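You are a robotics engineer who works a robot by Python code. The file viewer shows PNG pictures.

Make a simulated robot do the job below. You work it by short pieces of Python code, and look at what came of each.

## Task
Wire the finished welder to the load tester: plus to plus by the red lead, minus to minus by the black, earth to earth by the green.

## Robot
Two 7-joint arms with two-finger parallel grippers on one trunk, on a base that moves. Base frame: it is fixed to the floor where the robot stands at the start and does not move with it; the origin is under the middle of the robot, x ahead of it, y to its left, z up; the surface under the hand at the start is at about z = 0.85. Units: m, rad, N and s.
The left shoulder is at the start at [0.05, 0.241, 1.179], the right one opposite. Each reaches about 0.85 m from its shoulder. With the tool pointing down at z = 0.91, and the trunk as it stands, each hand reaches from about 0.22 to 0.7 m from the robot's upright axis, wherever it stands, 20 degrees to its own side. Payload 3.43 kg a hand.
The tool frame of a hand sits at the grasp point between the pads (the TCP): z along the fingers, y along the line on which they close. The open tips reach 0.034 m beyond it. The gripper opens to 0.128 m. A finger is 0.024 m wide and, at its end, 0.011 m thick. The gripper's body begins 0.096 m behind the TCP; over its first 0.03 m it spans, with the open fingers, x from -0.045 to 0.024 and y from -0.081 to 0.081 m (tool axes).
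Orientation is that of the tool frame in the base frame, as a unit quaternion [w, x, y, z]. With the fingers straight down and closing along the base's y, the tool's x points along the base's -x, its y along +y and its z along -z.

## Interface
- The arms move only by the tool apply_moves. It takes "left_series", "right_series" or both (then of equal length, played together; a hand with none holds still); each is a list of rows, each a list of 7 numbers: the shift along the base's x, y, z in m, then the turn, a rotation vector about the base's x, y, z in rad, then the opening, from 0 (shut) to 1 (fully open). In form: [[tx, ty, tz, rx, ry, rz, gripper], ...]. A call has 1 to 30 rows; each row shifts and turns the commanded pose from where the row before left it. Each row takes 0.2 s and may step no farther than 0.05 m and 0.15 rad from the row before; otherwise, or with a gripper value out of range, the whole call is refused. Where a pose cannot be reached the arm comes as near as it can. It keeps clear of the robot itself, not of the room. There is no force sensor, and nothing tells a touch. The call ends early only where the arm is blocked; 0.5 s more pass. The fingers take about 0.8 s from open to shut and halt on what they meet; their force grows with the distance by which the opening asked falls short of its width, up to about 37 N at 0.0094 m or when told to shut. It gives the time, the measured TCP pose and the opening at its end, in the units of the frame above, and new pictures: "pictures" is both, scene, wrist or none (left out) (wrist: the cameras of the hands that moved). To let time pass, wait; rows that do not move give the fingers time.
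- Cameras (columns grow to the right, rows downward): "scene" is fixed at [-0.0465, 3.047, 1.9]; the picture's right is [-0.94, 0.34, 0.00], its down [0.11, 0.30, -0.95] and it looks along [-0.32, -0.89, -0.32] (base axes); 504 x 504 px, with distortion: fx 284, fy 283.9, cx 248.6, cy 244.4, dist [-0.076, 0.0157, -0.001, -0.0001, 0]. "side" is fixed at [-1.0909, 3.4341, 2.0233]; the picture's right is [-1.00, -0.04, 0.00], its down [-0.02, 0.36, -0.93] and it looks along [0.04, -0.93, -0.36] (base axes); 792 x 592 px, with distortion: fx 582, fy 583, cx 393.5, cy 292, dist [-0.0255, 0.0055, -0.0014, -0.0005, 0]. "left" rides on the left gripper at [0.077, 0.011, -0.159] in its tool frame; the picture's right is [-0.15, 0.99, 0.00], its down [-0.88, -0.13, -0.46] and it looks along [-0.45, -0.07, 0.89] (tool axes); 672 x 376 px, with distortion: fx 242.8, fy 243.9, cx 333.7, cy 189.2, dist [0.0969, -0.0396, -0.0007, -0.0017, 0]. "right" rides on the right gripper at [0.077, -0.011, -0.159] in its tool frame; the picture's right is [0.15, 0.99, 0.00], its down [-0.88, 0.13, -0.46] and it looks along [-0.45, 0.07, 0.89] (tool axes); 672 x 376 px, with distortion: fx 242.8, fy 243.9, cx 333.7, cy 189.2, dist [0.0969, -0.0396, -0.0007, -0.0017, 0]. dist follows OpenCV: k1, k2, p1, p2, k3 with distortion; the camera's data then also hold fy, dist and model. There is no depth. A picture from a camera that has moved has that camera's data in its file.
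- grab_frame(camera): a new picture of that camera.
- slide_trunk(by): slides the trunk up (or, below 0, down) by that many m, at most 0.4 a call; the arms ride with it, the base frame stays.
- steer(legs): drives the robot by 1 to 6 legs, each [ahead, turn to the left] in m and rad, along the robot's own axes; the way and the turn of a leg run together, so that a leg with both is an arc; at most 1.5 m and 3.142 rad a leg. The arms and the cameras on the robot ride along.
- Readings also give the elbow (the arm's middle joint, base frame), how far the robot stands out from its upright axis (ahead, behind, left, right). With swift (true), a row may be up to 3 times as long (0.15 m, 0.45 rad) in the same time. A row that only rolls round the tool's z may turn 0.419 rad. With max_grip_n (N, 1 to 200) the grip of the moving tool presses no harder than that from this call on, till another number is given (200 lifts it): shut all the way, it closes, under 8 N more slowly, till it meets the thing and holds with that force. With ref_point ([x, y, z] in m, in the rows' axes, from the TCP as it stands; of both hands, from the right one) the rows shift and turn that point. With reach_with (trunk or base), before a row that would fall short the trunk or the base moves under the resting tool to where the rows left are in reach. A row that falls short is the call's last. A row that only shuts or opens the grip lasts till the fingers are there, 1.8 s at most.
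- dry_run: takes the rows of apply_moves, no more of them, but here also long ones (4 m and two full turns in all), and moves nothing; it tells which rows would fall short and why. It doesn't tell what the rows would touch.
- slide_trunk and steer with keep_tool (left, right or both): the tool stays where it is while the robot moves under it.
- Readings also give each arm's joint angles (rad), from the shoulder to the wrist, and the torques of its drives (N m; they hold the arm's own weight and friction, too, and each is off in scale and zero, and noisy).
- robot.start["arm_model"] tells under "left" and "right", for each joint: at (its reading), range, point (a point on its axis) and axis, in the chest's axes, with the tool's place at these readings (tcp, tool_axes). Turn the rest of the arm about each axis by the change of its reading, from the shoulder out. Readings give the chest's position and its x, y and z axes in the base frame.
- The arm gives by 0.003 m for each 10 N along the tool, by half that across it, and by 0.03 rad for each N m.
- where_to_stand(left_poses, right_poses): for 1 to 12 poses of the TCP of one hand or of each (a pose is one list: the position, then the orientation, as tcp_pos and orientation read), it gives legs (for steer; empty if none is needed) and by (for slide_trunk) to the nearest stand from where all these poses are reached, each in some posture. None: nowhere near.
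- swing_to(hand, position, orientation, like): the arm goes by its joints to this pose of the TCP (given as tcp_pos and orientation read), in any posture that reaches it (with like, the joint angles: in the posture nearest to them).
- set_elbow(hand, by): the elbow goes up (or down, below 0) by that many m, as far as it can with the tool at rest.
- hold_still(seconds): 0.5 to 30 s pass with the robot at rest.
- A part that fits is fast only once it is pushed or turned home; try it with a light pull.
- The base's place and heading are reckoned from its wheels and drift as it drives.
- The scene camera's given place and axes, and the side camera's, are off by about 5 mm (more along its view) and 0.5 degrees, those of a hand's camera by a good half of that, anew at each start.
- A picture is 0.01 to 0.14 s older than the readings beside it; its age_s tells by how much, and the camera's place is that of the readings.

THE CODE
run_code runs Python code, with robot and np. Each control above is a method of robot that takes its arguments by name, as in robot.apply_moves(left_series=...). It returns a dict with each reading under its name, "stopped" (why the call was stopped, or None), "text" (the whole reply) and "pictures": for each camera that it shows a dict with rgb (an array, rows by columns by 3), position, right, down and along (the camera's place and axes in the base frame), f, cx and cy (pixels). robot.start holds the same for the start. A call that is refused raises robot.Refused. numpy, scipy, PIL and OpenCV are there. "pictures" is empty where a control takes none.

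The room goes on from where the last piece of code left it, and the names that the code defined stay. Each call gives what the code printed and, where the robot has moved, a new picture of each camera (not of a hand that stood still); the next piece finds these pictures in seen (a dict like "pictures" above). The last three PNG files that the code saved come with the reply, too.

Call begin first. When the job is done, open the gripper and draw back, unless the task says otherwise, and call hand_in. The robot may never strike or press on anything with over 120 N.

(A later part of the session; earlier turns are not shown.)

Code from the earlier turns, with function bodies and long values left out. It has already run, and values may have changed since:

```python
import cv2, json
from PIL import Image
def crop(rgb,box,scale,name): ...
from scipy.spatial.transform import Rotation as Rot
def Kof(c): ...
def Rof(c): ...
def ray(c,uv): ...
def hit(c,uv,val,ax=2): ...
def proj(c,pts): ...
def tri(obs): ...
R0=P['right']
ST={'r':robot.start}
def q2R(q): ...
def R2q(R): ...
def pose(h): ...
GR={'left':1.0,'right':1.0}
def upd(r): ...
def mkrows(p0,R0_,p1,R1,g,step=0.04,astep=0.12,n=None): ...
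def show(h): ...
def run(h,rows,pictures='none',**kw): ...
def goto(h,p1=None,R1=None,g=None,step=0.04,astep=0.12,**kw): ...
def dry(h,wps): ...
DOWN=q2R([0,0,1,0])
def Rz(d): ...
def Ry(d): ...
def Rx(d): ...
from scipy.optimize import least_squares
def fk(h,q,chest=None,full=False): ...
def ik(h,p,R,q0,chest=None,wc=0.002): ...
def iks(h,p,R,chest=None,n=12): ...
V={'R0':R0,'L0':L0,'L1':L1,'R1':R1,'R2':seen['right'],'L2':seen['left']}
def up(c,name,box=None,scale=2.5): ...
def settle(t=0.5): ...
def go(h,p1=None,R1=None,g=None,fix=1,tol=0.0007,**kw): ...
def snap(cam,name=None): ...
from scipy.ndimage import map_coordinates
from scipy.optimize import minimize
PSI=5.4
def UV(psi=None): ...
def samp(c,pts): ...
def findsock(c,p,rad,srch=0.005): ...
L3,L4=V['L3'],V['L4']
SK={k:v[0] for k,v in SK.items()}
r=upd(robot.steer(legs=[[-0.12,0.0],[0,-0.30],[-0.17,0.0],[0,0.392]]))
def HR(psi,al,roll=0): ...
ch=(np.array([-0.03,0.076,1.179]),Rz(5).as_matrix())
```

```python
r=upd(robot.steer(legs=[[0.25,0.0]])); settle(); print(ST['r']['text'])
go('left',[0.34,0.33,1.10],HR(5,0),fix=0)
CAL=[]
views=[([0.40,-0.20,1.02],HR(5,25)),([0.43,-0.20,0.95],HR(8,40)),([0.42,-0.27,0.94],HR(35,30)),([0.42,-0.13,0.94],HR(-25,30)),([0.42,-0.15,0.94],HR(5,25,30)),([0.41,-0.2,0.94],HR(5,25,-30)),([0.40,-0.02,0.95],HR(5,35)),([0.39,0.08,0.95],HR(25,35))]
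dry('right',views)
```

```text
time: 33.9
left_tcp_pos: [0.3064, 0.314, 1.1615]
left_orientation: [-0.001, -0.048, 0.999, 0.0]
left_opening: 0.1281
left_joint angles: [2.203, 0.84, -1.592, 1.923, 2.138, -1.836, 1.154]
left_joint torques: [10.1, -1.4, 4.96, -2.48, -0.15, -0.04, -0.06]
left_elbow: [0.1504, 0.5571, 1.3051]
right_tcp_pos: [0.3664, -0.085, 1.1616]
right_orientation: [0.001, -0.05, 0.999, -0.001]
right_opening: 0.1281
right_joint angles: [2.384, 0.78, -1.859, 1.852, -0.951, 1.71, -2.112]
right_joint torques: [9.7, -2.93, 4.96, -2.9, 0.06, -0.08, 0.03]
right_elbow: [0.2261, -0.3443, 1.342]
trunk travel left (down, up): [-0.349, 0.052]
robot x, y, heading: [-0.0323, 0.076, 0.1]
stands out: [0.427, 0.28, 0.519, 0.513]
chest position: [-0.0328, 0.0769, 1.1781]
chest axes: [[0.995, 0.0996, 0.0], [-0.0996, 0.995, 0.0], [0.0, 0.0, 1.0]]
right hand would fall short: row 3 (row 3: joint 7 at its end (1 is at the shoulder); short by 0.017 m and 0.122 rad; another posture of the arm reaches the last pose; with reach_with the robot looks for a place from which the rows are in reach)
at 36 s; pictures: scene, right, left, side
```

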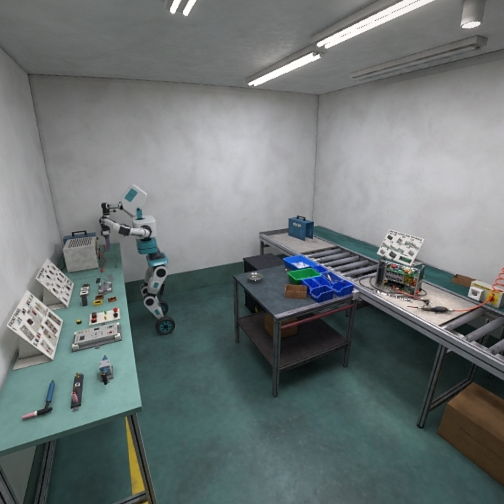

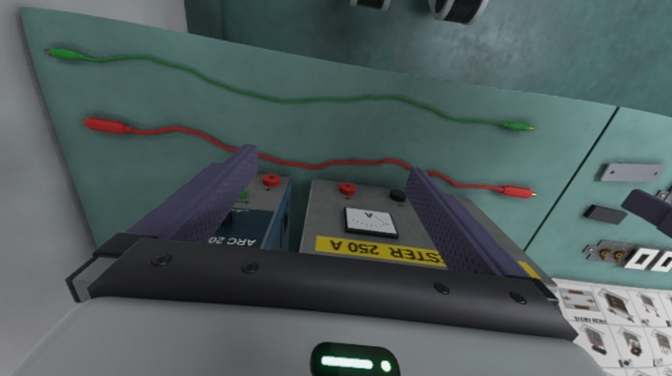

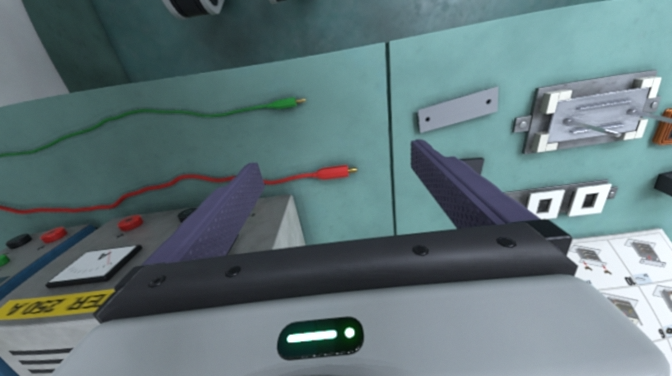

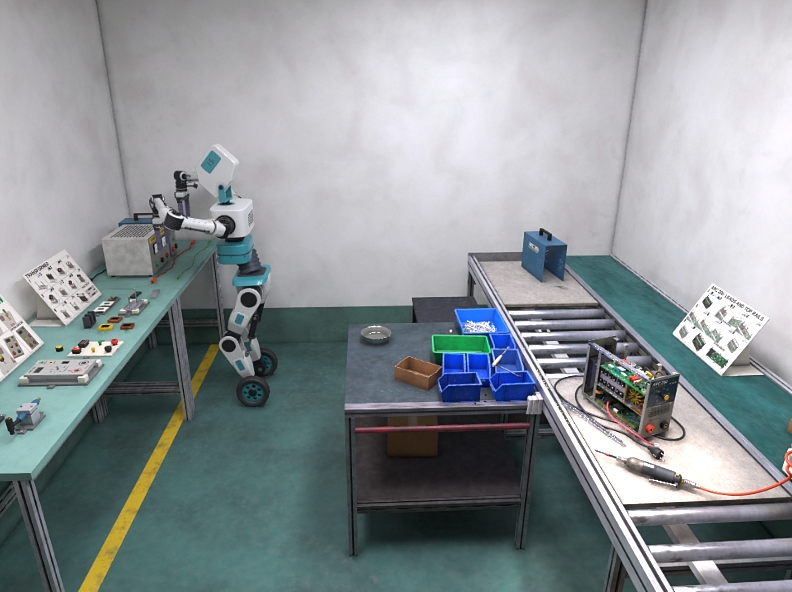

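```python
views=[([0.40,-0.20,1.02],HR(5,25)),([0.43,-0.20,0.95],HR(8,40)),([0.43,-0.26,0.94],HR(20,30)),([0.41,-0.15,0.94],HR(-25,30)),([0.42,-0.18,0.945],HR(5,25,30)),([0.41,-0.2,0.945],HR(5,25,-30)),([0.40,-0.02,0.95],HR(5,35)),([0.39,0.08,0.95],HR(25,35))]
r=dry('right',views)
if 'every row' in r['text']:
    for i,(p,R) in enumerate(views):
        r=go('right',p,R,fix=0); settle(); CAL.append(snap('right'))
        if r.get('stopped'): break
    show('right')
def sheet(cs,name,cols=2,box=(0,0,672,300),scale=1.0,marks=None):
    ims=[]
    for i,c in enumerate(cs):
        im=np.array(Image.fromarray(c['rgb'][box[1]:box[3],box[0]:box[2]]).resize((int((box[2]-box[0])*scale),int((box[3]-box[1])*scale)),Image.LANCZOS))
        if marks:
            for uv in marks(c):
                x,y=(uv[0]+.5-box[0])*scale-.5,(uv[1]+.5-box[1])*scale-.5
                if abs(x)<5000 and abs(y)<5000: cv2.circle(im,(int(round(x)),int(round(y))),2,(255,255,0),-1)
        cv2.putText(im,str(i),(5,20),0,0.7,(255,255,0),2); ims.append(im)
    while len(ims)%cols: ims.append(ims[0]*0)
    Image.fromarray(np.vstack([np.hstack(ims[i:i+cols]) for i in range(0,len(ims),cols)])).save(name)
sheet(CAL,'a.png',scale=1.2,marks=lambda c:proj(c,list(SK.values())))
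```

```text
every row is in reach
right t 55.7 p [0.3914 0.0766 0.9513] x [-0.742 -0.342 -0.577] z [ 0.525  0.24  -0.817] open 0.1281 q [1.747, 0.504, -1.862, 2.283, -2.225, 1.283, -1.536] elb [0.3314, -0.2629, 1.2187]
at 56 s; pictures: scene, right, side, a.png
```

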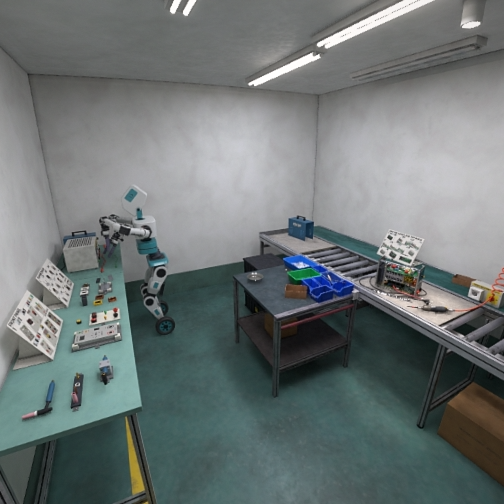

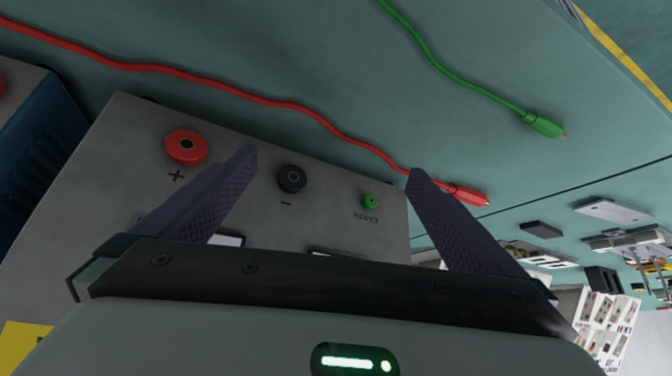

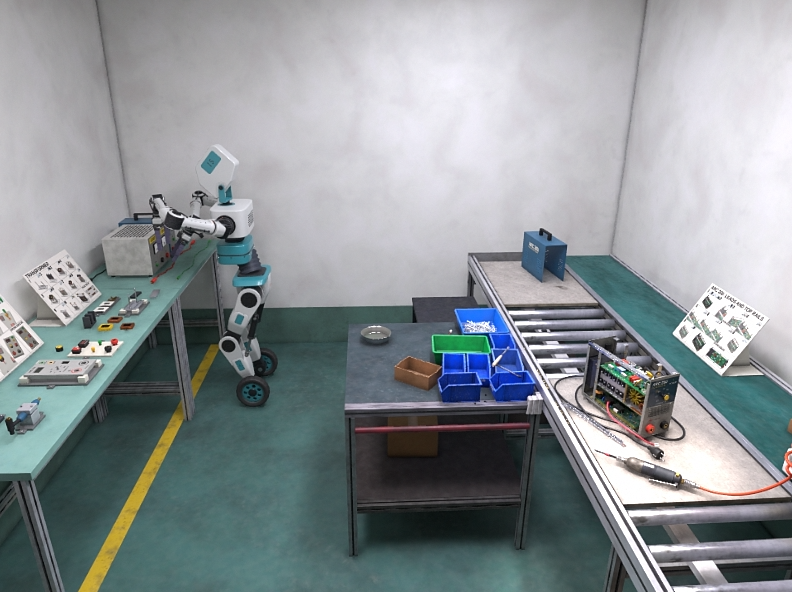

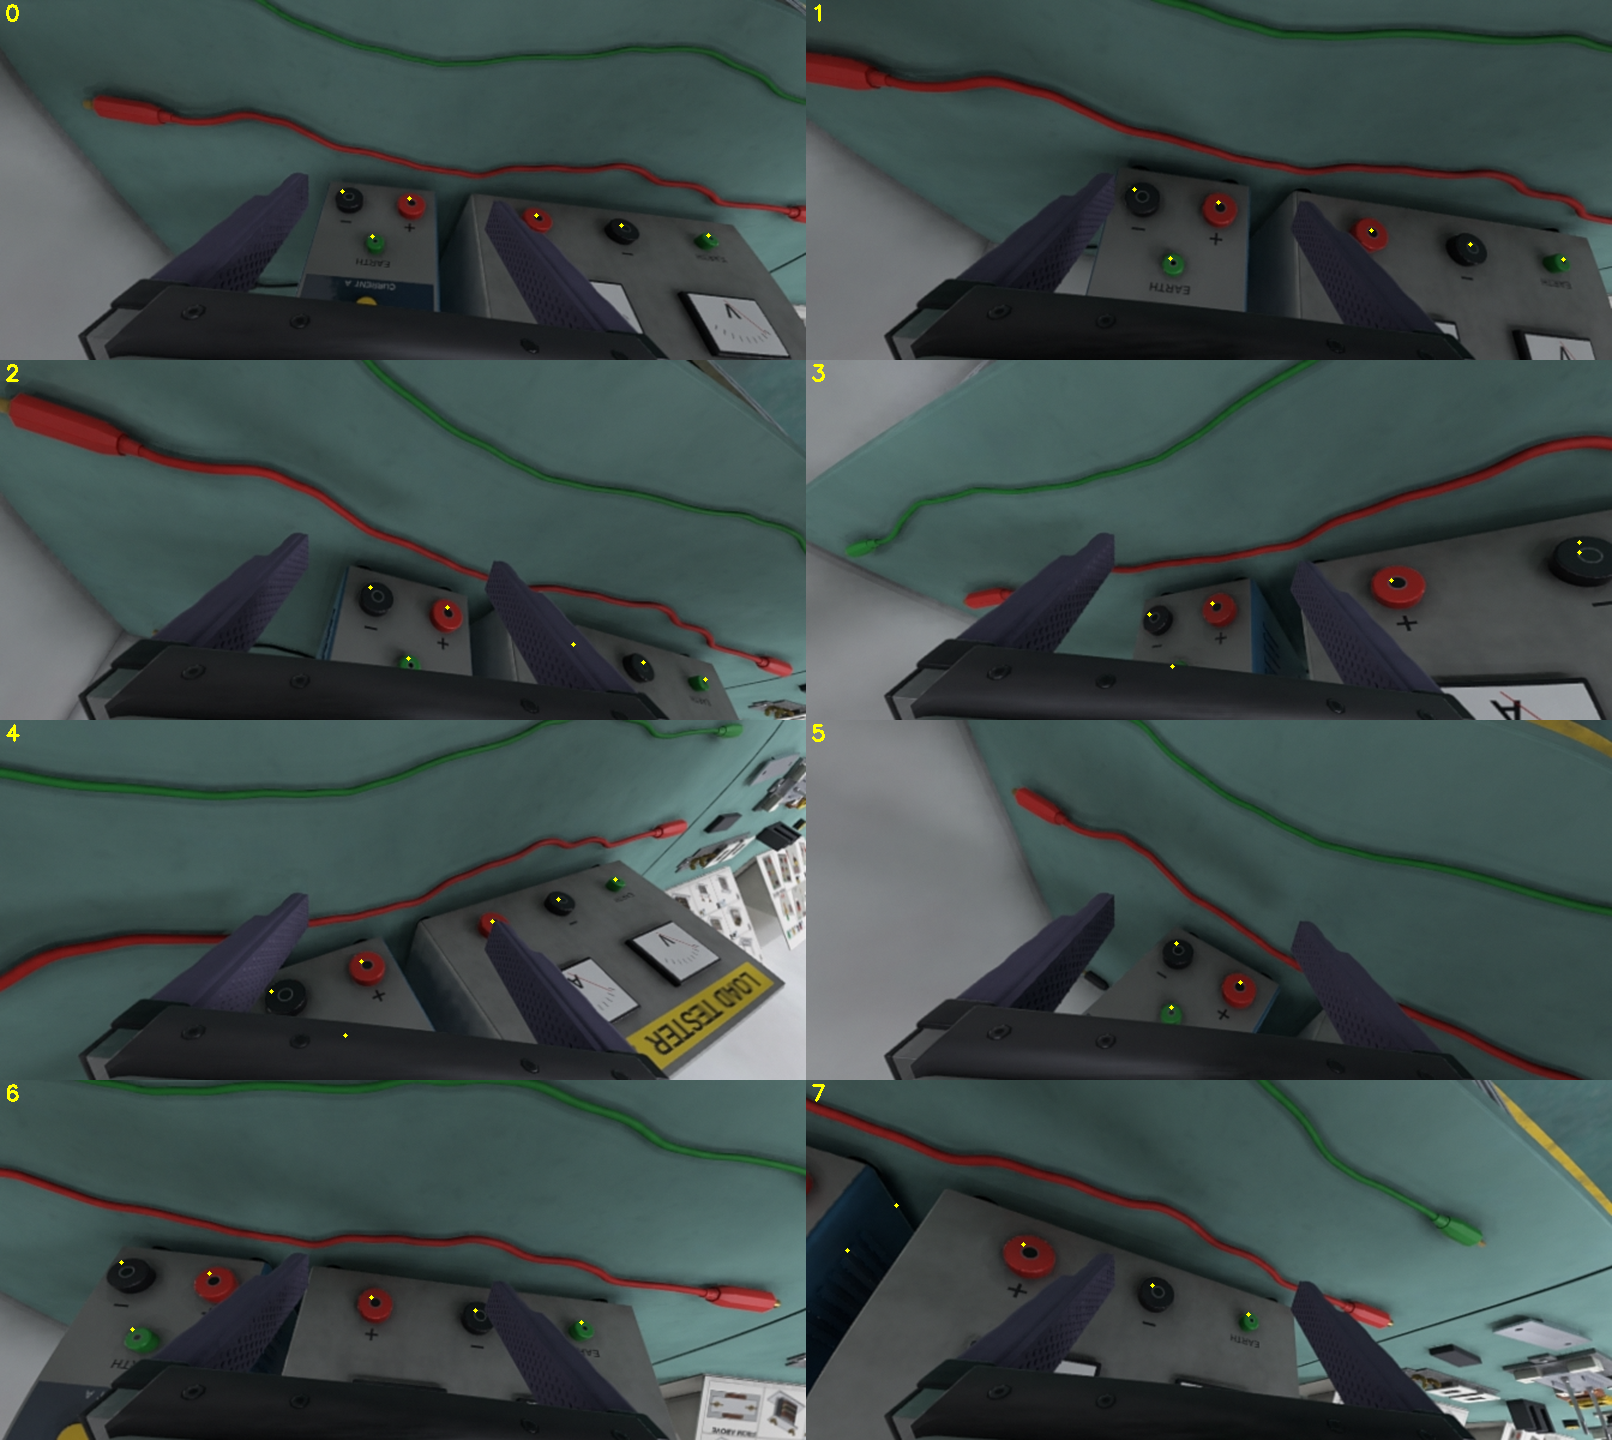

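```python
go('right',[0.40,-0.1,1.02],HR(5,20),fix=0); go('right',[0.42,-0.36,1.02],HR(-20,10),fix=0); settle(); CAL.append(snap('right')); show('right')
views=[([0.38,0.2,1.02],HR(5,25)),([0.39,0.15,0.95],HR(8,40)),([0.38,0.12,0.94],HR(-25,30)),([0.39,0.05,0.945],HR(5,25,-30)),([0.39,0.05,0.945],HR(5,25,30)),([0.39,0.0,0.94],HR(30,30)),([0.41,-0.06,0.95],HR(-10,35)),([0.42,-0.08,0.94],HR(-15,10,-40))]
r=dry('left',views)
if 'every row' in r['text']:
    for i,(p,R) in enumerate(views):
        r=go('left',p,R,fix=0); settle(); CAL.append(snap('left'))
        if r.get('stopped'): break
    show('left')
    sheet(CAL[9:],'a.png',scale=1.2,marks=lambda c:proj(c,list(SK.values())))
```

```text
right t 60.5 p [ 0.4179 -0.3607  1.0206] x [-0.923  0.341 -0.179] z [ 0.17  -0.059 -0.984] open 0.1281 q [1.955, 1.515, -1.728, 1.88, -1.609, 1.656, -2.335] elb [0.1076, -0.4606, 1.1881]
every row is in reach
left t 82.0 p [ 0.4209 -0.0788  0.9427] x [-0.98   0.142 -0.137] z [ 0.009 -0.661 -0.75 ] open 0.1281 q [1.34, 0.066, -1.475, 1.395, 1.611, -0.935, 0.929] elb [0.2936, 0.3533, 1.113]
at 82 s; pictures: scene, right, left, side, a.png
```

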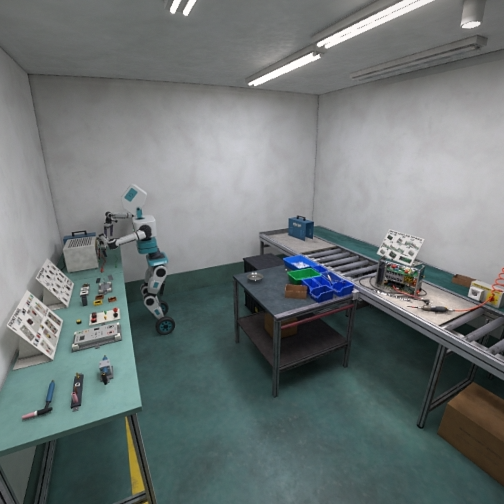

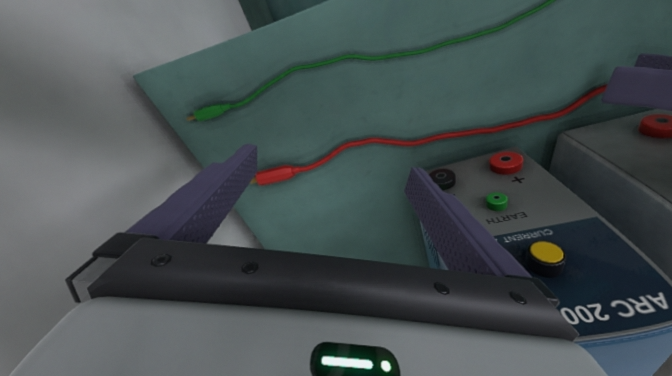

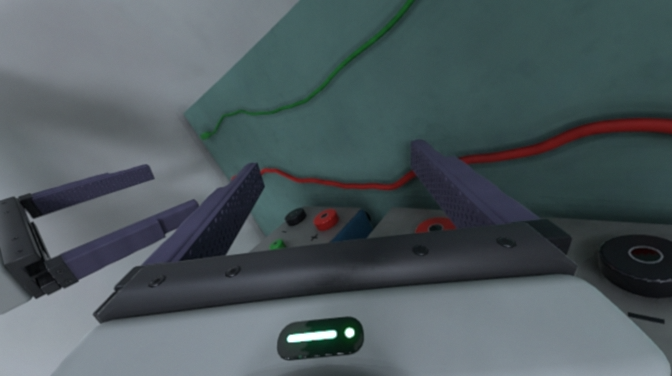

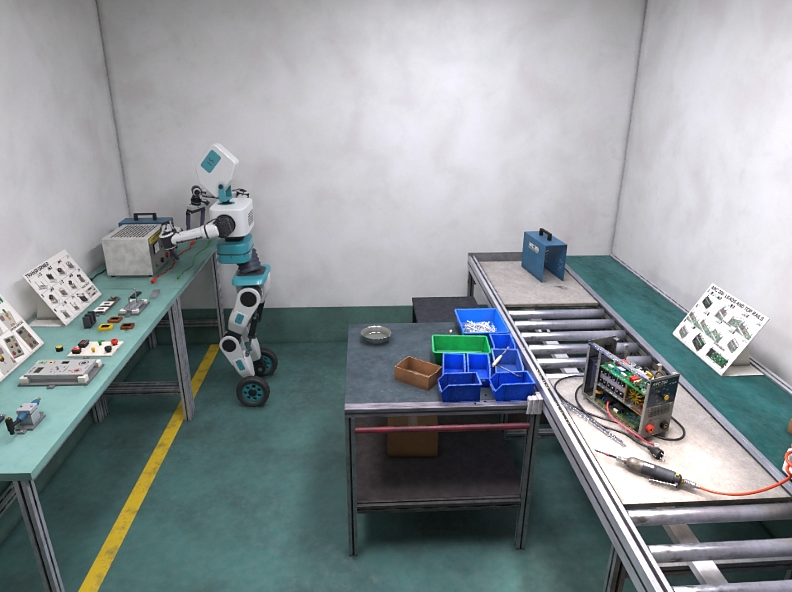

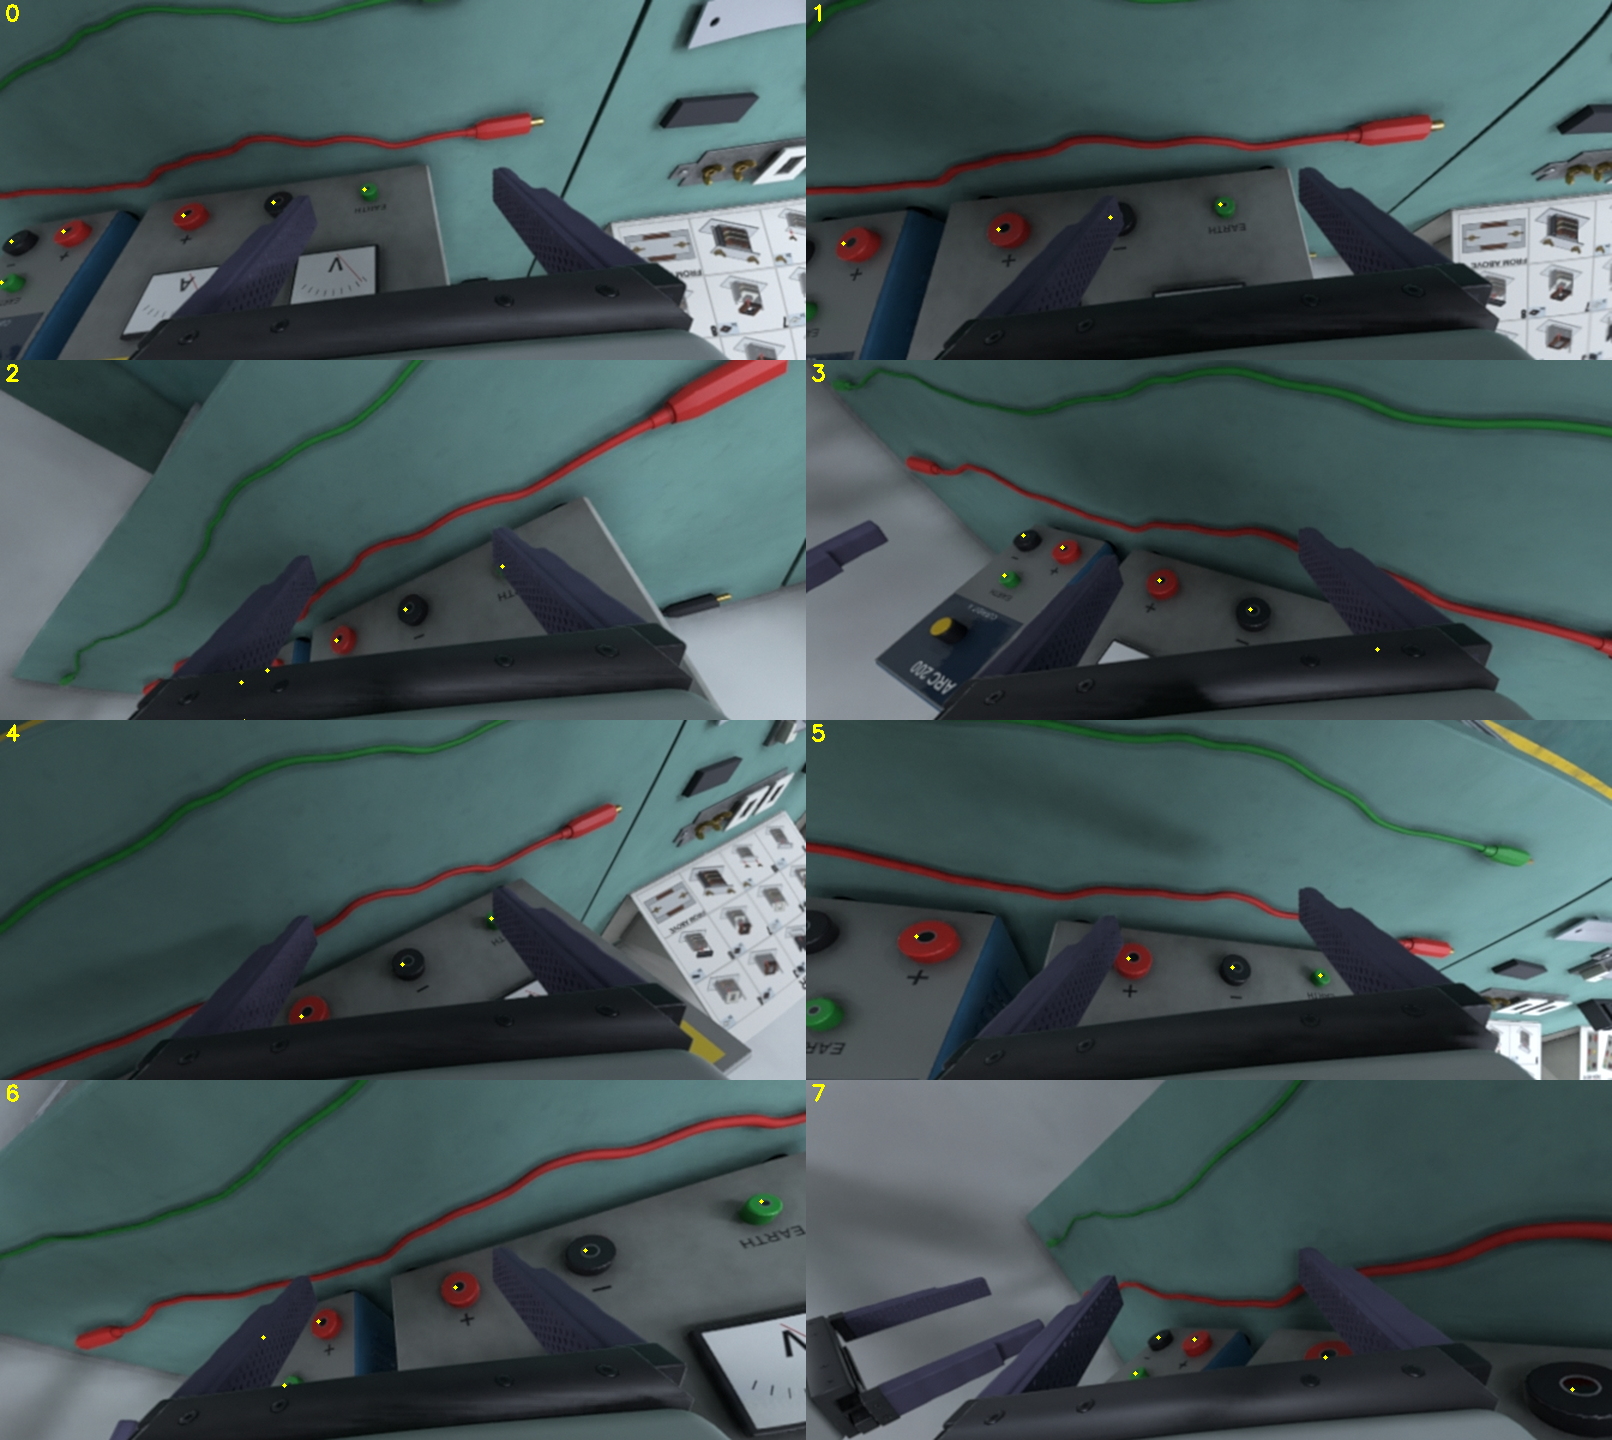

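```python
vis={0:'W- W+ WE T- TE',1:'W- W+ WE T+ T- TE',2:'W- W+ T- TE',3:'W- W+ T+ T-',4:'W+ W- T- TE',5:'W- W+ WE',6:'W- W+ WE T+ TE',7:'T+ T- TE',8:'W+ WE',
9:'W+ T+ TE',10:'W+ T+ TE',11:'T+ T-',12:'W+ WE T+ T-',13:'T+ T-',14:'W+ T+ T- TE',15:'W+ T+ T- TE',16:'W+ T-'}
def corr(c,x):
    Rc=Rof(c); d=dict(c); d['position']=np.array(c['position'])+Rc@x[:3]
    R2=Rc@Rot.from_rotvec(x[3:6]).as_matrix(); d['right'],d['down'],d['along']=R2.T
    return d
CX={'left':np.zeros(6),'right':np.zeros(6)}
SK['W-']=SK['W+']+np.array([0.007,-0.07,0])
names=list(SK)
def detect(srch):
    obs=[]
    for i,s in vis.items():
        c=corr(CAL[i],CX[CAL[i]['hand']])
        for k in s.split():
            uv,f=findsock(c,SK[k],0.0065 if k[1]=='E' else 0.009,srch); obs.append((i,k,uv,f))
    return obs
def BA(obs):
    def f(x):
        cx={'left':x[:6],'right':x[6:12]}; pts=x[12:].reshape(-1,3); out=[]
        for i,k,uv,_ in obs:
            c=corr(CAL[i],cx[CAL[i]['hand']]); out+=list(proj(c,pts[names.index(k)])[0]-uv)
        pr=np.array([.003]*3+[.005]*3)
        return np.r_[out,0.5*x[:6]/pr,0.5*x[6:12]/pr]
    x0=np.r_[CX['left'],CX['right'],np.array([SK[k] for k in names]).ravel()]
    s=least_squares(f,x0,loss='soft_l1',f_scale=0.5,x_scale=1e-3)
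    CX['left'],CX['right']=s.x[:6],s.x[6:12]
    for j,k in enumerate(names): SK[k]=s.x[12+3*j:15+3*j]
    return f(s.x)[:-12].reshape(-1,2)
obs=detect(0.007); res=BA(obs); obs=detect(0.002); res=BA(obs)
for o,e in zip(obs,res): print(o[0],o[1],'%.2f'%o[3],e.round(2),end=' | ')
print(); print(CX); 
for k in SK: print(k,SK[k])
for a,b in [('W-','W+'),('T+','TE')]:
    d=SK[b]-SK[a]; print(np.degrees(np.arctan2(-d[0],d[1])),np.linalg.norm(d))
```

```text
0 W- 0.07 [-0.83 -0.74] | 0 W+ 0.01 [-0.48 -0.03] | 0 WE 0.02 [-0.79  0.03] | 0 T- 0.12 [-0.2  -0.24] | 0 TE 0.16 [-0.62 -0.17] | 1 W- 0.03 [0.04 0.75] | 1 W+ 0.00 [0.43 0.72] | 1 WE 0.01 [0.22 0.81] | 1 T+ 0.01 [0.51 0.79] | 1 T- 0.07 [0.75 0.71] | 1 TE 0.10 [0.3  0.95] | 2 W- 0.02 [ 0.85 -1.12] | 2 W+ 0.01 [ 0.24 -0.93] | 2 T- 0.15 [ 0.86 -0.93] | 2 TE 0.20 [ 0.69 -0.74] | 3 W- 0.03 [-1.57  0.78] | 3 W+ 0.00 [-0.06  0.57] | 3 T+ 0.01 [-0.38  0.48] | 3 T- 0.06 [-0.77  0.06] | 4 W+ 0.01 [-0.18 -0.04] | 4 W- 0.05 [-0.19 -0.1 ] | 4 T- 0.08 [ 0.03 -0.04] | 4 TE 0.27 [-0.18  0.18] | 5 W- 0.04 [-0.02 -0.04] | 5 W+ 0.00 [0.95 0.77] | 5 WE 0.02 [0.6  0.76] | 6 W- 0.58 [1.44 0.4 ] | 6 W+ 0.01 [ 0.13 -0.84] | 6 WE 0.02 [-0.1  -1.01] | 6 T+ 0.01 [ 0.23 -0.71] | 6 TE 0.02 [ 0.22 -0.47] | 7 T+ 0.01 [-1.36 -0.64] | 7 T- 0.03 [-0.14 -0.38] | 7 TE 0.04 [-0.2  0. ] | 8 W+ 0.02 [-0.16 -0.15] | 8 WE 0.03 [-0.27 -0.05] | 9 W+ 0.02 [-0.02  0.52] | 9 T+ 0.01 [-0.    0.45] | 9 TE 0.09 [-0.05  0.61] | 10 W+ 0.01 [ 0.08 -0.53] | 10 T+ 0.01 [ 0.16 -0.22] | 10 TE 0.02 [0.34 0.29] | 11 T+ 0.02 [ 0.13 -0.2 ] | 11 T- 0.06 [ 0.52 -0.55] | 12 W+ 0.02 [0.05 0.24] | 12 WE 0.20 [-0.04  0.  ] | 12 T+ 0.01 [-0.37  0.06] | 12 T- 0.05 [-0.26 -0.04] | 13 T+ 0.01 [ 1.12 -0.52] | 13 T- 0.02 [ 1.03 -0.47] | 14 W+ 0.01 [-0.82 -0.02] | 14 T+ 0.00 [-0.5   0.58] | 14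 T- 0.04 [-0.14  0.88] | 14 TE 0.08 [-0.51  1.26] | 15 W+ 0.01 [ 0.28 -0.93] | 15 T+ 0.01 [ 0.43 -1.01] | 15 T- 0.04 [ 0.82 -1.22] | 15 TE 0.01 [-0.07 -0.74] | 16 W+ 0.05 [-0.63  1.26] | 16 T- 0.09 [-0.36  0.72] | 
{'left': array([-0.0009,  0.0058, -0.004 ,  0.0048,  0.0057, -0.004 ]), 'right': array([-0.0026, -0.0004, -0.0014, -0.0031,  0.009 ,  0.0041])}
T- [0.4737 0.0724 0.9068]
W+ [ 0.505  -0.1718  0.9007]
W- [ 0.5118 -0.2435  0.9022]
WE [ 0.5103 -0.2079  0.9587]
T+ [ 0.4838 -0.0274  0.9065]
TE [0.4637 0.1713 0.9075]
5.445490815991174 0.07211299553763176
5.781762728484561 0.19969204502980878
at 82 s; pictures: none, as the robot has not moved
```

```python
PSI=5.6
def snapc(cam,name=None):
    c=snap(cam); c2=corr(c,CX[cam]); c2['raw']=c
    if name: V[name]=c2
    return c2
go('left',[0.37,0.08,1.02],HR(0,10,-10),fix=0)
r=dry('right',[([0.44,-0.42,0.98],HR(-50,20)),([0.485,-0.45,0.945],HR(-84.4,27))])
if 'every row' in r['text']:
    go('right',[0.44,-0.42,0.98],HR(-50,20),g=0.5,fix=0); settle(); snapc('right','a')
    go('right',[0.485,-0.45,0.945],HR(-84.4,27)); settle(); snapc('right','b'); show('right')
def grid(c,name,box,scale=8,pts=None,step=10):
    x0,y0,x1,y1=[int(v) for v in box]; x0=max(x0,0);y0=max(y0,0);x1=min(x1,c['rgb'].shape[1]);y1=min(y1,c['rgb'].shape[0])
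    a=c['rgb'][y0:y1,x0:x1].astype(float); a=np.clip((a/max(np.percentile(a,99.5),1))**0.8*240,0,255).astype(np.uint8)
    im=np.array(Image.fromarray(a).resize(((x1-x0)*scale,(y1-y0)*scale),Image.BICUBIC))
    for x in range(-(-x0//step)*step,x1,step):
        X=int((x-x0+.5)*scale); cv2.line(im,(X,0),(X,8),(255,255,0),1); cv2.putText(im,str(x),(X-12,20),0,0.4,(255,255,0),1)
    for y in range(-(-y0//step)*step,y1,step):
        Y=int((y-y0+.5)*scale); cv2.line(im,(0,Y),(8,Y),(255,255,0),1); cv2.putText(im,str(y),(10,Y+4),0,0.4,(255,255,0),1)
    if pts is not None:
        for uv in proj(c,pts):
            if np.abs(uv).max()<3000: cv2.circle(im,(int(round((uv[0]-x0+.5)*scale-.5)),int(round((uv[1]-y0+.5)*scale-.5))),1 if len(pts)>12 else 2,(0,255,255),-1)
    if name: Image.fromarray(im).save(name)
    return im
def around(c,p,w=50,h=50):
    u=proj(c,p)[0]; return (int(u[0])-w,int(u[1])-h,int(u[0])+w,int(u[1])+h)
def multi(cs,p,name,w=50,h=50,scale=6,pts=None):
    ims=[grid(c,None,around(c,p,w,h),scale,pts) for c in cs]
    H=max(i.shape[0] for i in ims)
    Image.fromarray(np.hstack([np.pad(i,((0,H-i.shape[0]),(0,6),(0,0))) for i in ims])).save(name)
    print([around(c,p,w,h)[:2] for c in cs],scale)
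multi([V['a'],V['b']],[0.494,-0.475,0.86],'a.png',55,55,7)
```

```text
every row is in reach
right t 89.9 p [ 0.4858 -0.4511  0.9451] x [-0.082  0.888 -0.452] z [ 0.046 -0.45  -0.892] open 0.0635 q [1.7, 1.236, -1.808, 1.506, -1.972, 1.588, -1.278] elb [0.1902, -0.4309, 1.1868]
[(278, 104), (287, 77)] 7
at 90 s; pictures: scene, right, left, side, a.png
```

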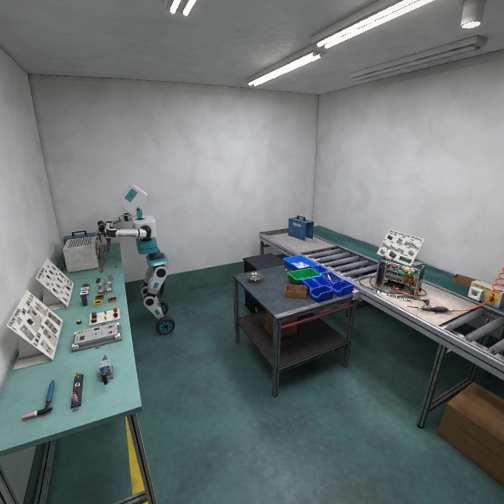

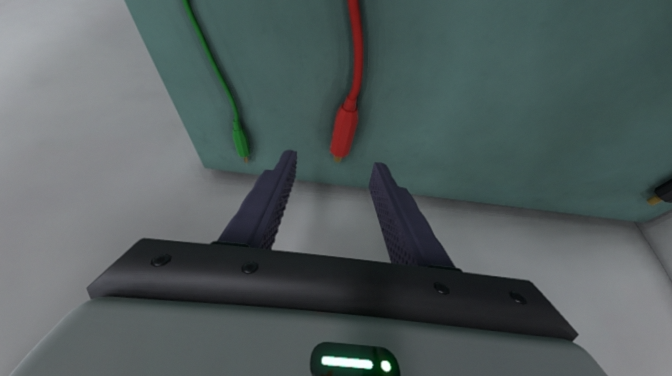

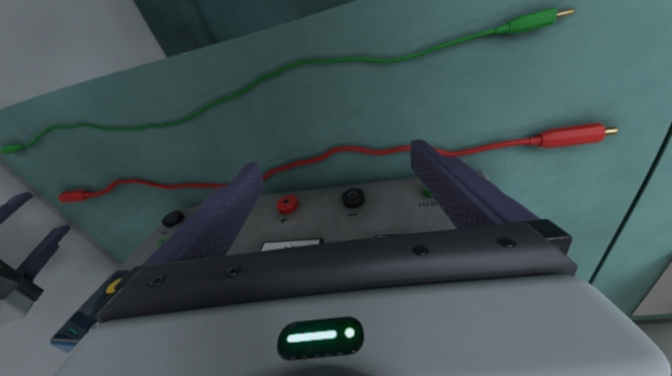

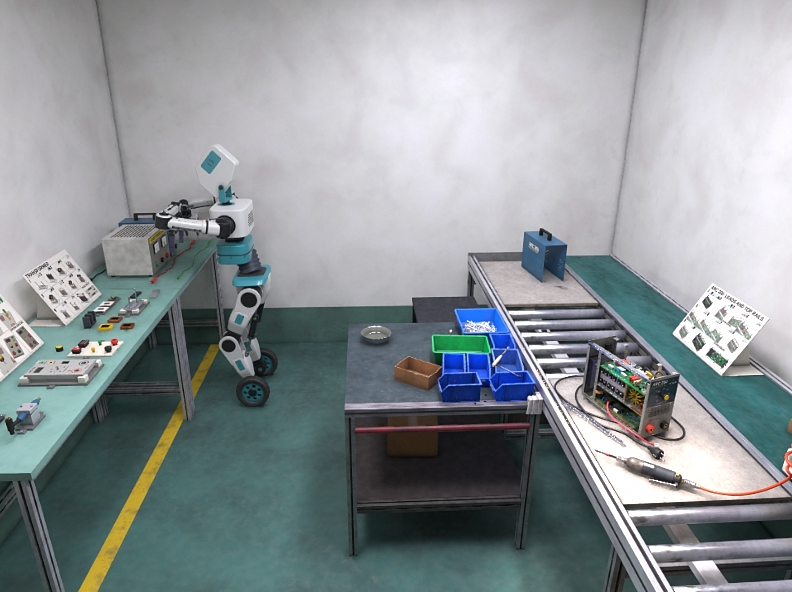

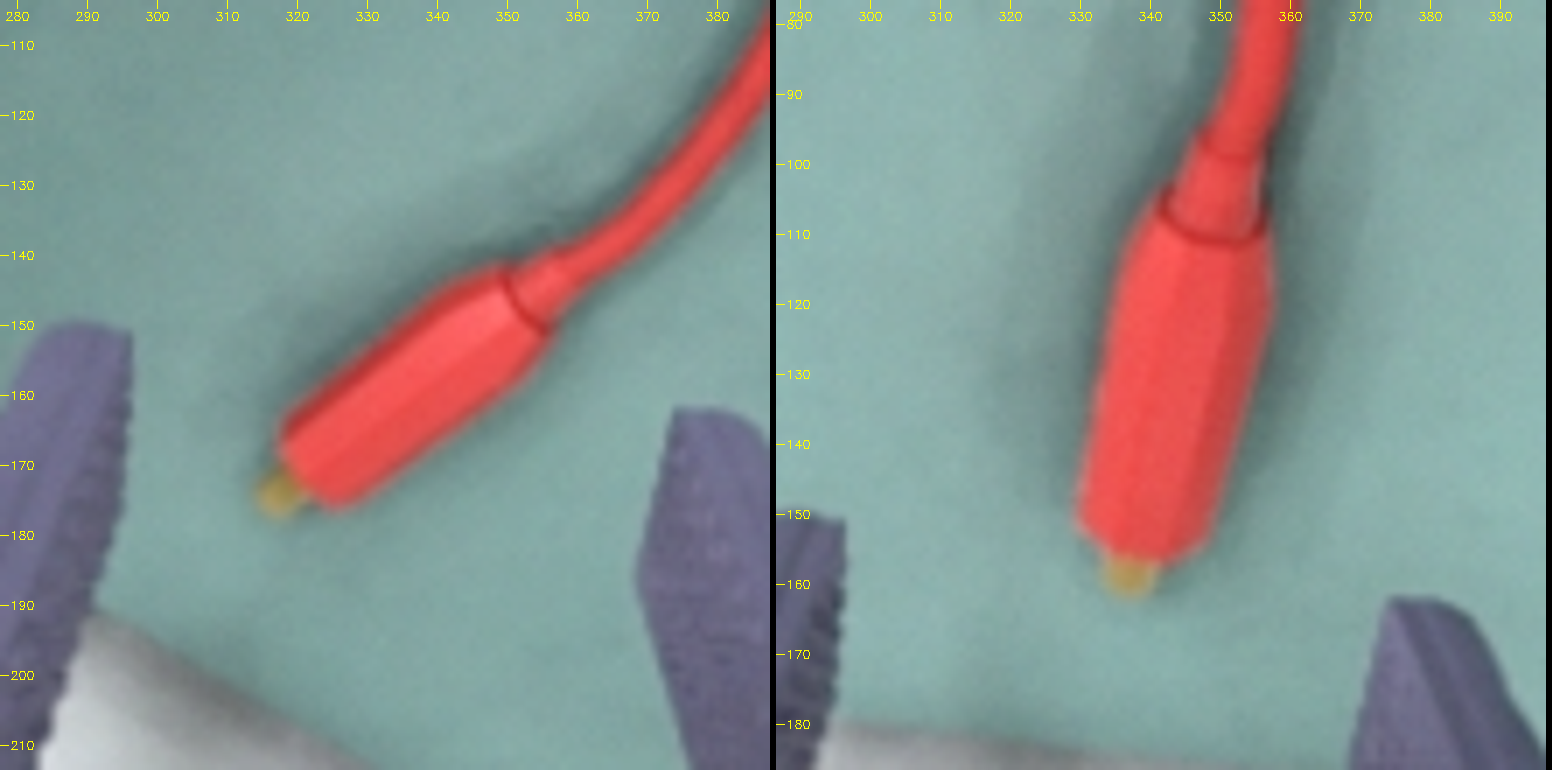

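```python
tip,e=tri([(V['a'],(317.5,174.2)),(V['b'],(337.2,158.3))]); print(tip,e)
bk,e=tri([(V['a'],(353,146.5)),(V['b'],(349.3,105.5))]); print(bk,e)
CC=[corr(c,CX[c['hand']]) for c in CAL]
multi([CC[0],CC[8]],(tip+bk)/2,'a.png',55,35,7,pts=[tip,bk])
multi([CC[9],CC[10]],[0.433,0.325,0.862],'b.png',55,35,7)
```

```text
[ 0.4967 -0.5069  0.8644] [array([-0.1,  0.5]), array([-0.2, -0.7])]
[ 0.4919 -0.4413  0.8622] [array([ 0. , -0.1]), array([0. , 0.2])]
[(45, 55), (216, 139)] 7
[(366, 71), (435, 73)] 7
at 90 s; pictures: a.png, b.png
```

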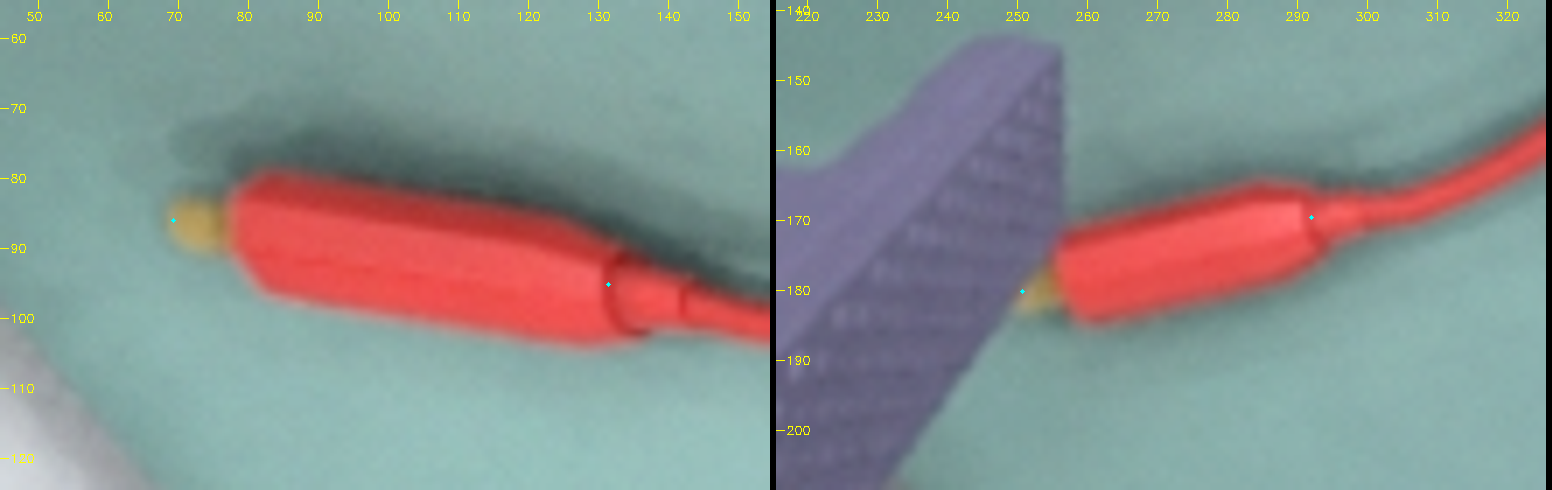

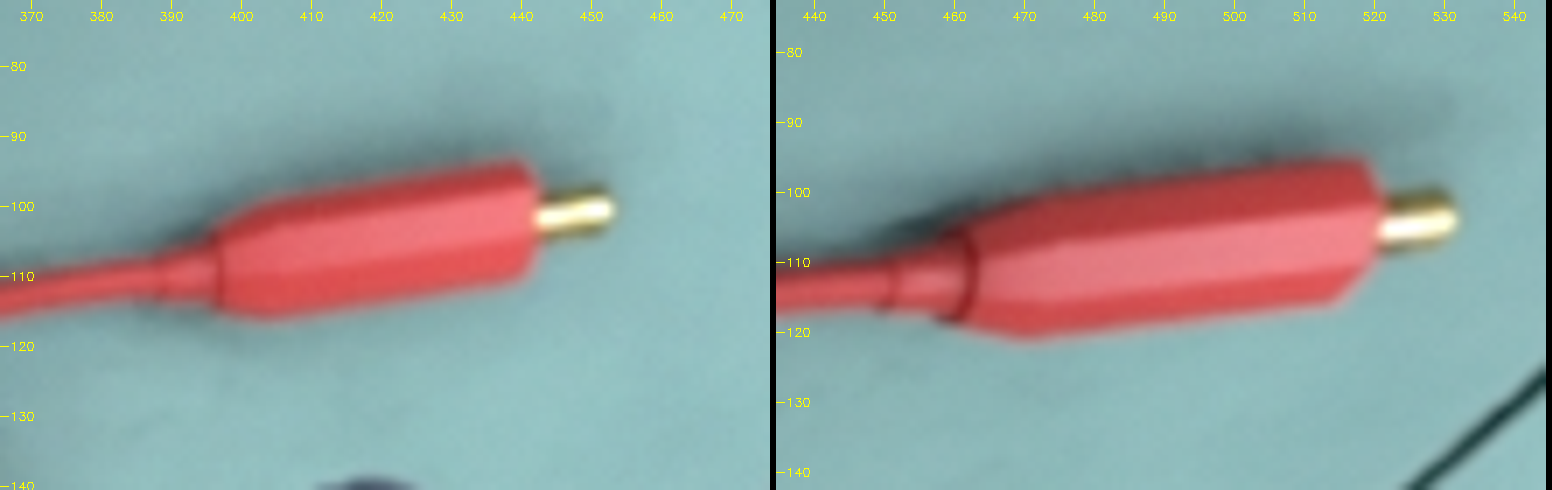

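```python
tip,e=tri([(V['a'],(317.5,174.2)),(V['b'],(337.2,158.3)),(CC[0],(72.5,86.4))]); print(tip,e)
bk,e=tri([(V['a'],(353,146.5)),(V['b'],(349.3,105.5)),(CC[0],(134.3,96.2)),(CC[8],(292.6,170.2))]); print(bk,e)
zc=0.862
for n,a,b in [('tipend',(453.3,100.6),(532,104)),('front',(440.8,101.8),(517,105.3)),('taper',(404,107.7),(471,111)),('ring',(396,108.9),(459.8,112)),('relief',(388,110),(450,113))]:
    print(n,hit(CC[9],a,zc),hit(CC[10],b,zc),tri([(CC[9],a),(CC[10],b)])[0])
d=np.linalg.norm(CC[9]['position']-np.array([0.433,0.33,zc])); print(d,(np.array([0.433,0.33,zc])-CC[9]['position'])@CC[9]['along'])
```

```text
[ 0.4968 -0.5061  0.8641] [array([0.5, 0.2]), array([ 0.2, -1.3]), array([-2.1, -0.2])]
[ 0.4924 -0.4405  0.8623] [array([ 0.8, -0.2]), array([ 0.8, -0.4]), array([-2. , -0.5]), array([ 0. , -0.4])]
tipend [0.4294 0.3647 0.862 ] [0.4303 0.3667 0.862 ] [0.4275 0.3633 0.8645]
front [0.4294 0.349  0.862 ] [0.4307 0.3511 0.862 ] [0.4275 0.3476 0.8648]
taper [0.4332 0.303  0.862 ] [0.4347 0.3048 0.862 ] [0.4313 0.302  0.8647]
ring [0.434  0.2928 0.862 ] [0.435 0.293 0.862] [0.4338 0.2924 0.8627]
relief [0.4346 0.2825 0.862 ] [0.4355 0.2827 0.862 ] [0.4343 0.2821 0.8628]
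0.35935596039186457 0.3216314438632604
at 90 s; pictures: none, as the robot has not moved
```

```python
AL=22
def grasp_pose(pg,psi,zt,al=AL):
    R=HR(psi,al); z=R.as_matrix()[:,2]; s=(zt-pg[2])/(-z[2])
    return np.array(pg)-s*z,R
ax=(tip-bk); ax[2]=0; ax/=np.linalg.norm(ax); psi=np.degrees(np.arctan2(ax[1],ax[0]))
pg=bk+ax*0.028; pg[2]=0.862
pt,Rg=grasp_pose(pg,psi,0.889); print(psi,pg,pt)
go('right',pt+[0,0,0.03],Rg,g=0.36,step=0.02)
go('right',pt,Rg,step=0.008,fix=2); show('right'); print(ST['r']['right_joint torques'])
c=snapc('right','c'); grid(c,'a.png',(270,90,410,230),7,pts=[pg,tip,bk]);
```

```text
-86.10900337740844 [ 0.4943 -0.4684  0.862 ] [ 0.4935 -0.4575  0.889 ]
right t 94.4 p [ 0.4939 -0.458   0.8892] x [-0.065  0.927 -0.37 ] z [ 0.024 -0.369 -0.929] open 0.0458 q [1.581, 1.196, -1.808, 1.36, -1.894, 1.435, -1.314] elb [0.2007, -0.426, 1.1739]
[11.44, -0.24, 6.21, 0.19, -0.33, 0.04, 0.05]
at 94 s; pictures: scene, right, side, a.png
```

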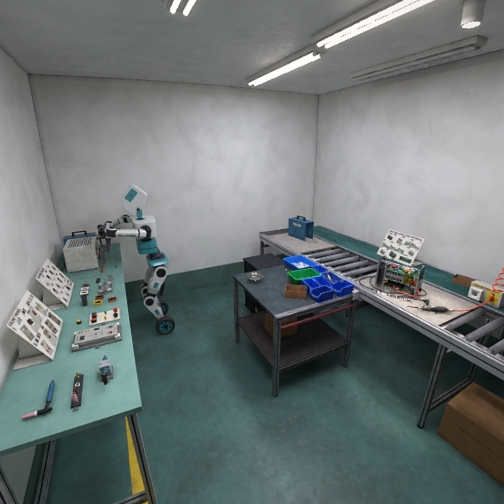

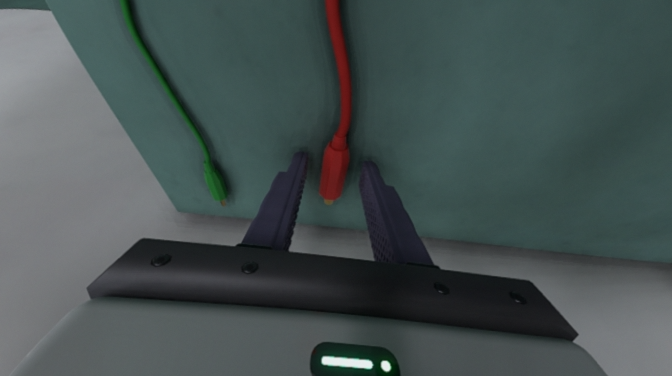

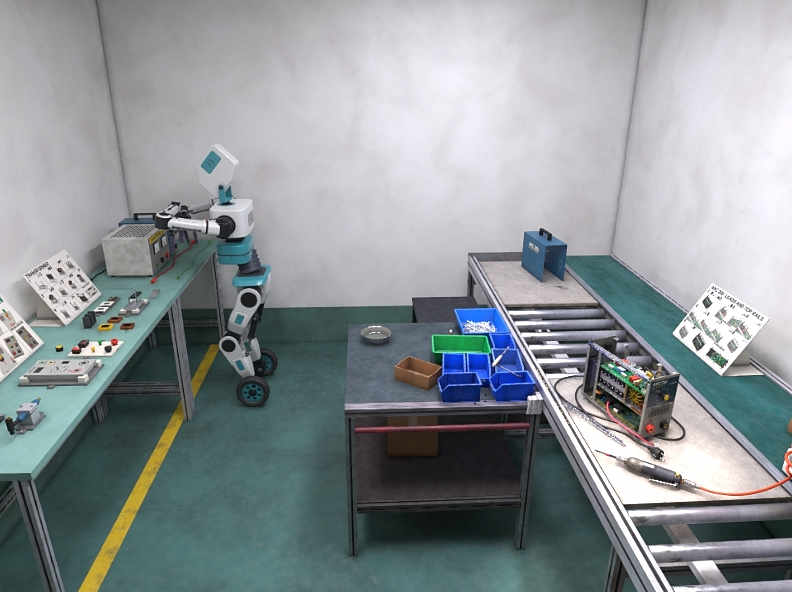

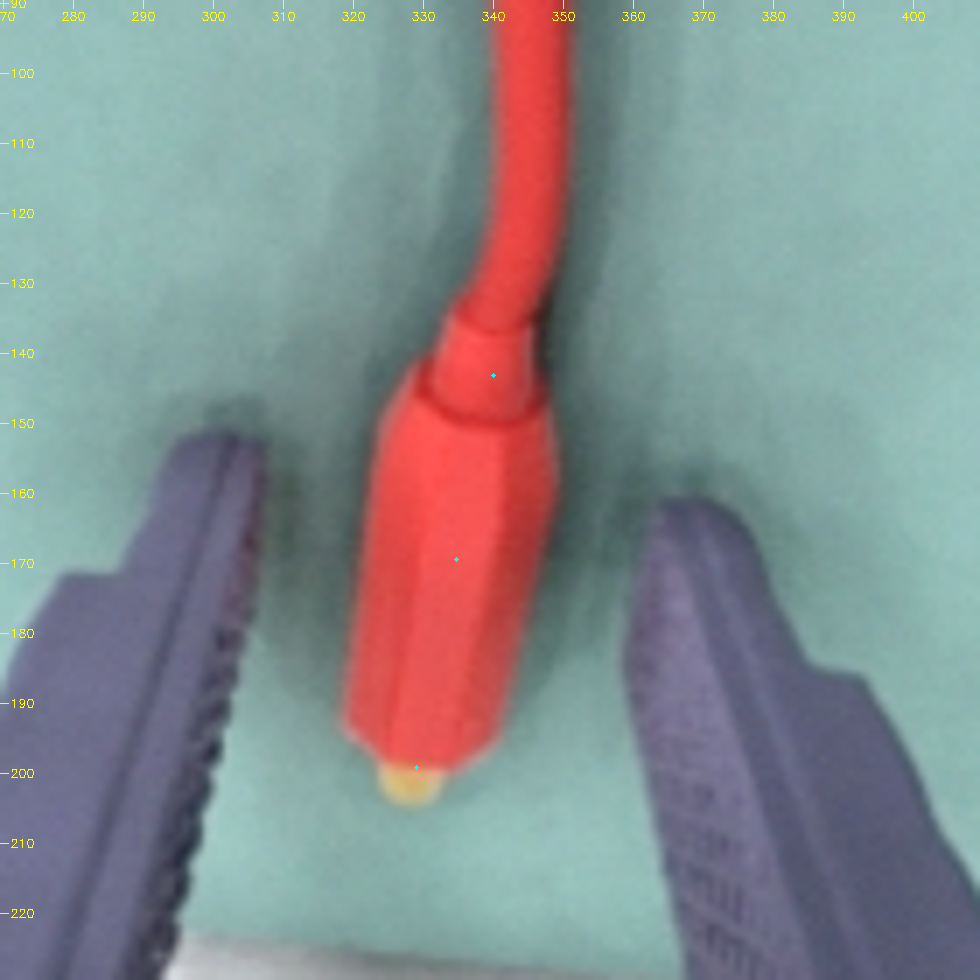

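```python
def grip(h,g,**kw):
    GR[h]=g; r=run(h,[[0,0,0,0,0,0,g]],**kw); settle(); print(h,'opening',ST['r'][h+'_opening']); return r
def rel(h,d,n=1,rv=(0,0,0),**kw):
    d=np.array(d,float);rv=np.array(rv,float)
    r=run(h,[[*map(float,d/n),*map(float,rv/n),GR[h]]]*n,**kw); settle(); return r
rel('right',[0,0,-0.001]); show('right'); print(ST['r']['right_joint torques'])
grip('right',0.2); grip('right',0.0); show('right'); G0=pose('right')
c1=snapc('right','d')
rel('right',[0,0.005,0.035],4); show('right')
c2=snapc('right','e')
Image.fromarray(np.hstack([grid(c,None,(285,110,385,220),7) for c in (c1,c2)])).save('a.png')
```

```text
right t 95.3 p [ 0.4949 -0.4575  0.8894] x [-0.065  0.927 -0.37 ] z [ 0.024 -0.369 -0.929] open 0.0458 q [1.58, 1.196, -1.808, 1.36, -1.894, 1.433, -1.314] elb [0.2012, -0.4272, 1.1732]
[10.9, -0.94, 5.94, 0.18, -0.32, 0.0, 0.02]
right opening 0.0257
right opening 0.0191
right t 97.5 p [ 0.4949 -0.4575  0.8894] x [-0.065  0.927 -0.37 ] z [ 0.024 -0.369 -0.929] open 0.0191 q [1.58, 1.196, -1.808, 1.36, -1.894, 1.433, -1.314] elb [0.2015, -0.4259, 1.1699]
right t 99.2 p [ 0.4938 -0.4528  0.9232] x [-0.065  0.927 -0.37 ] z [ 0.024 -0.369 -0.929] open 0.0191 q [1.632, 1.21, -1.784, 1.395, -1.892, 1.51, -1.321] elb [0.196, -0.4301, 1.1858]
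at 99 s; pictures: scene, right, side, a.png
```

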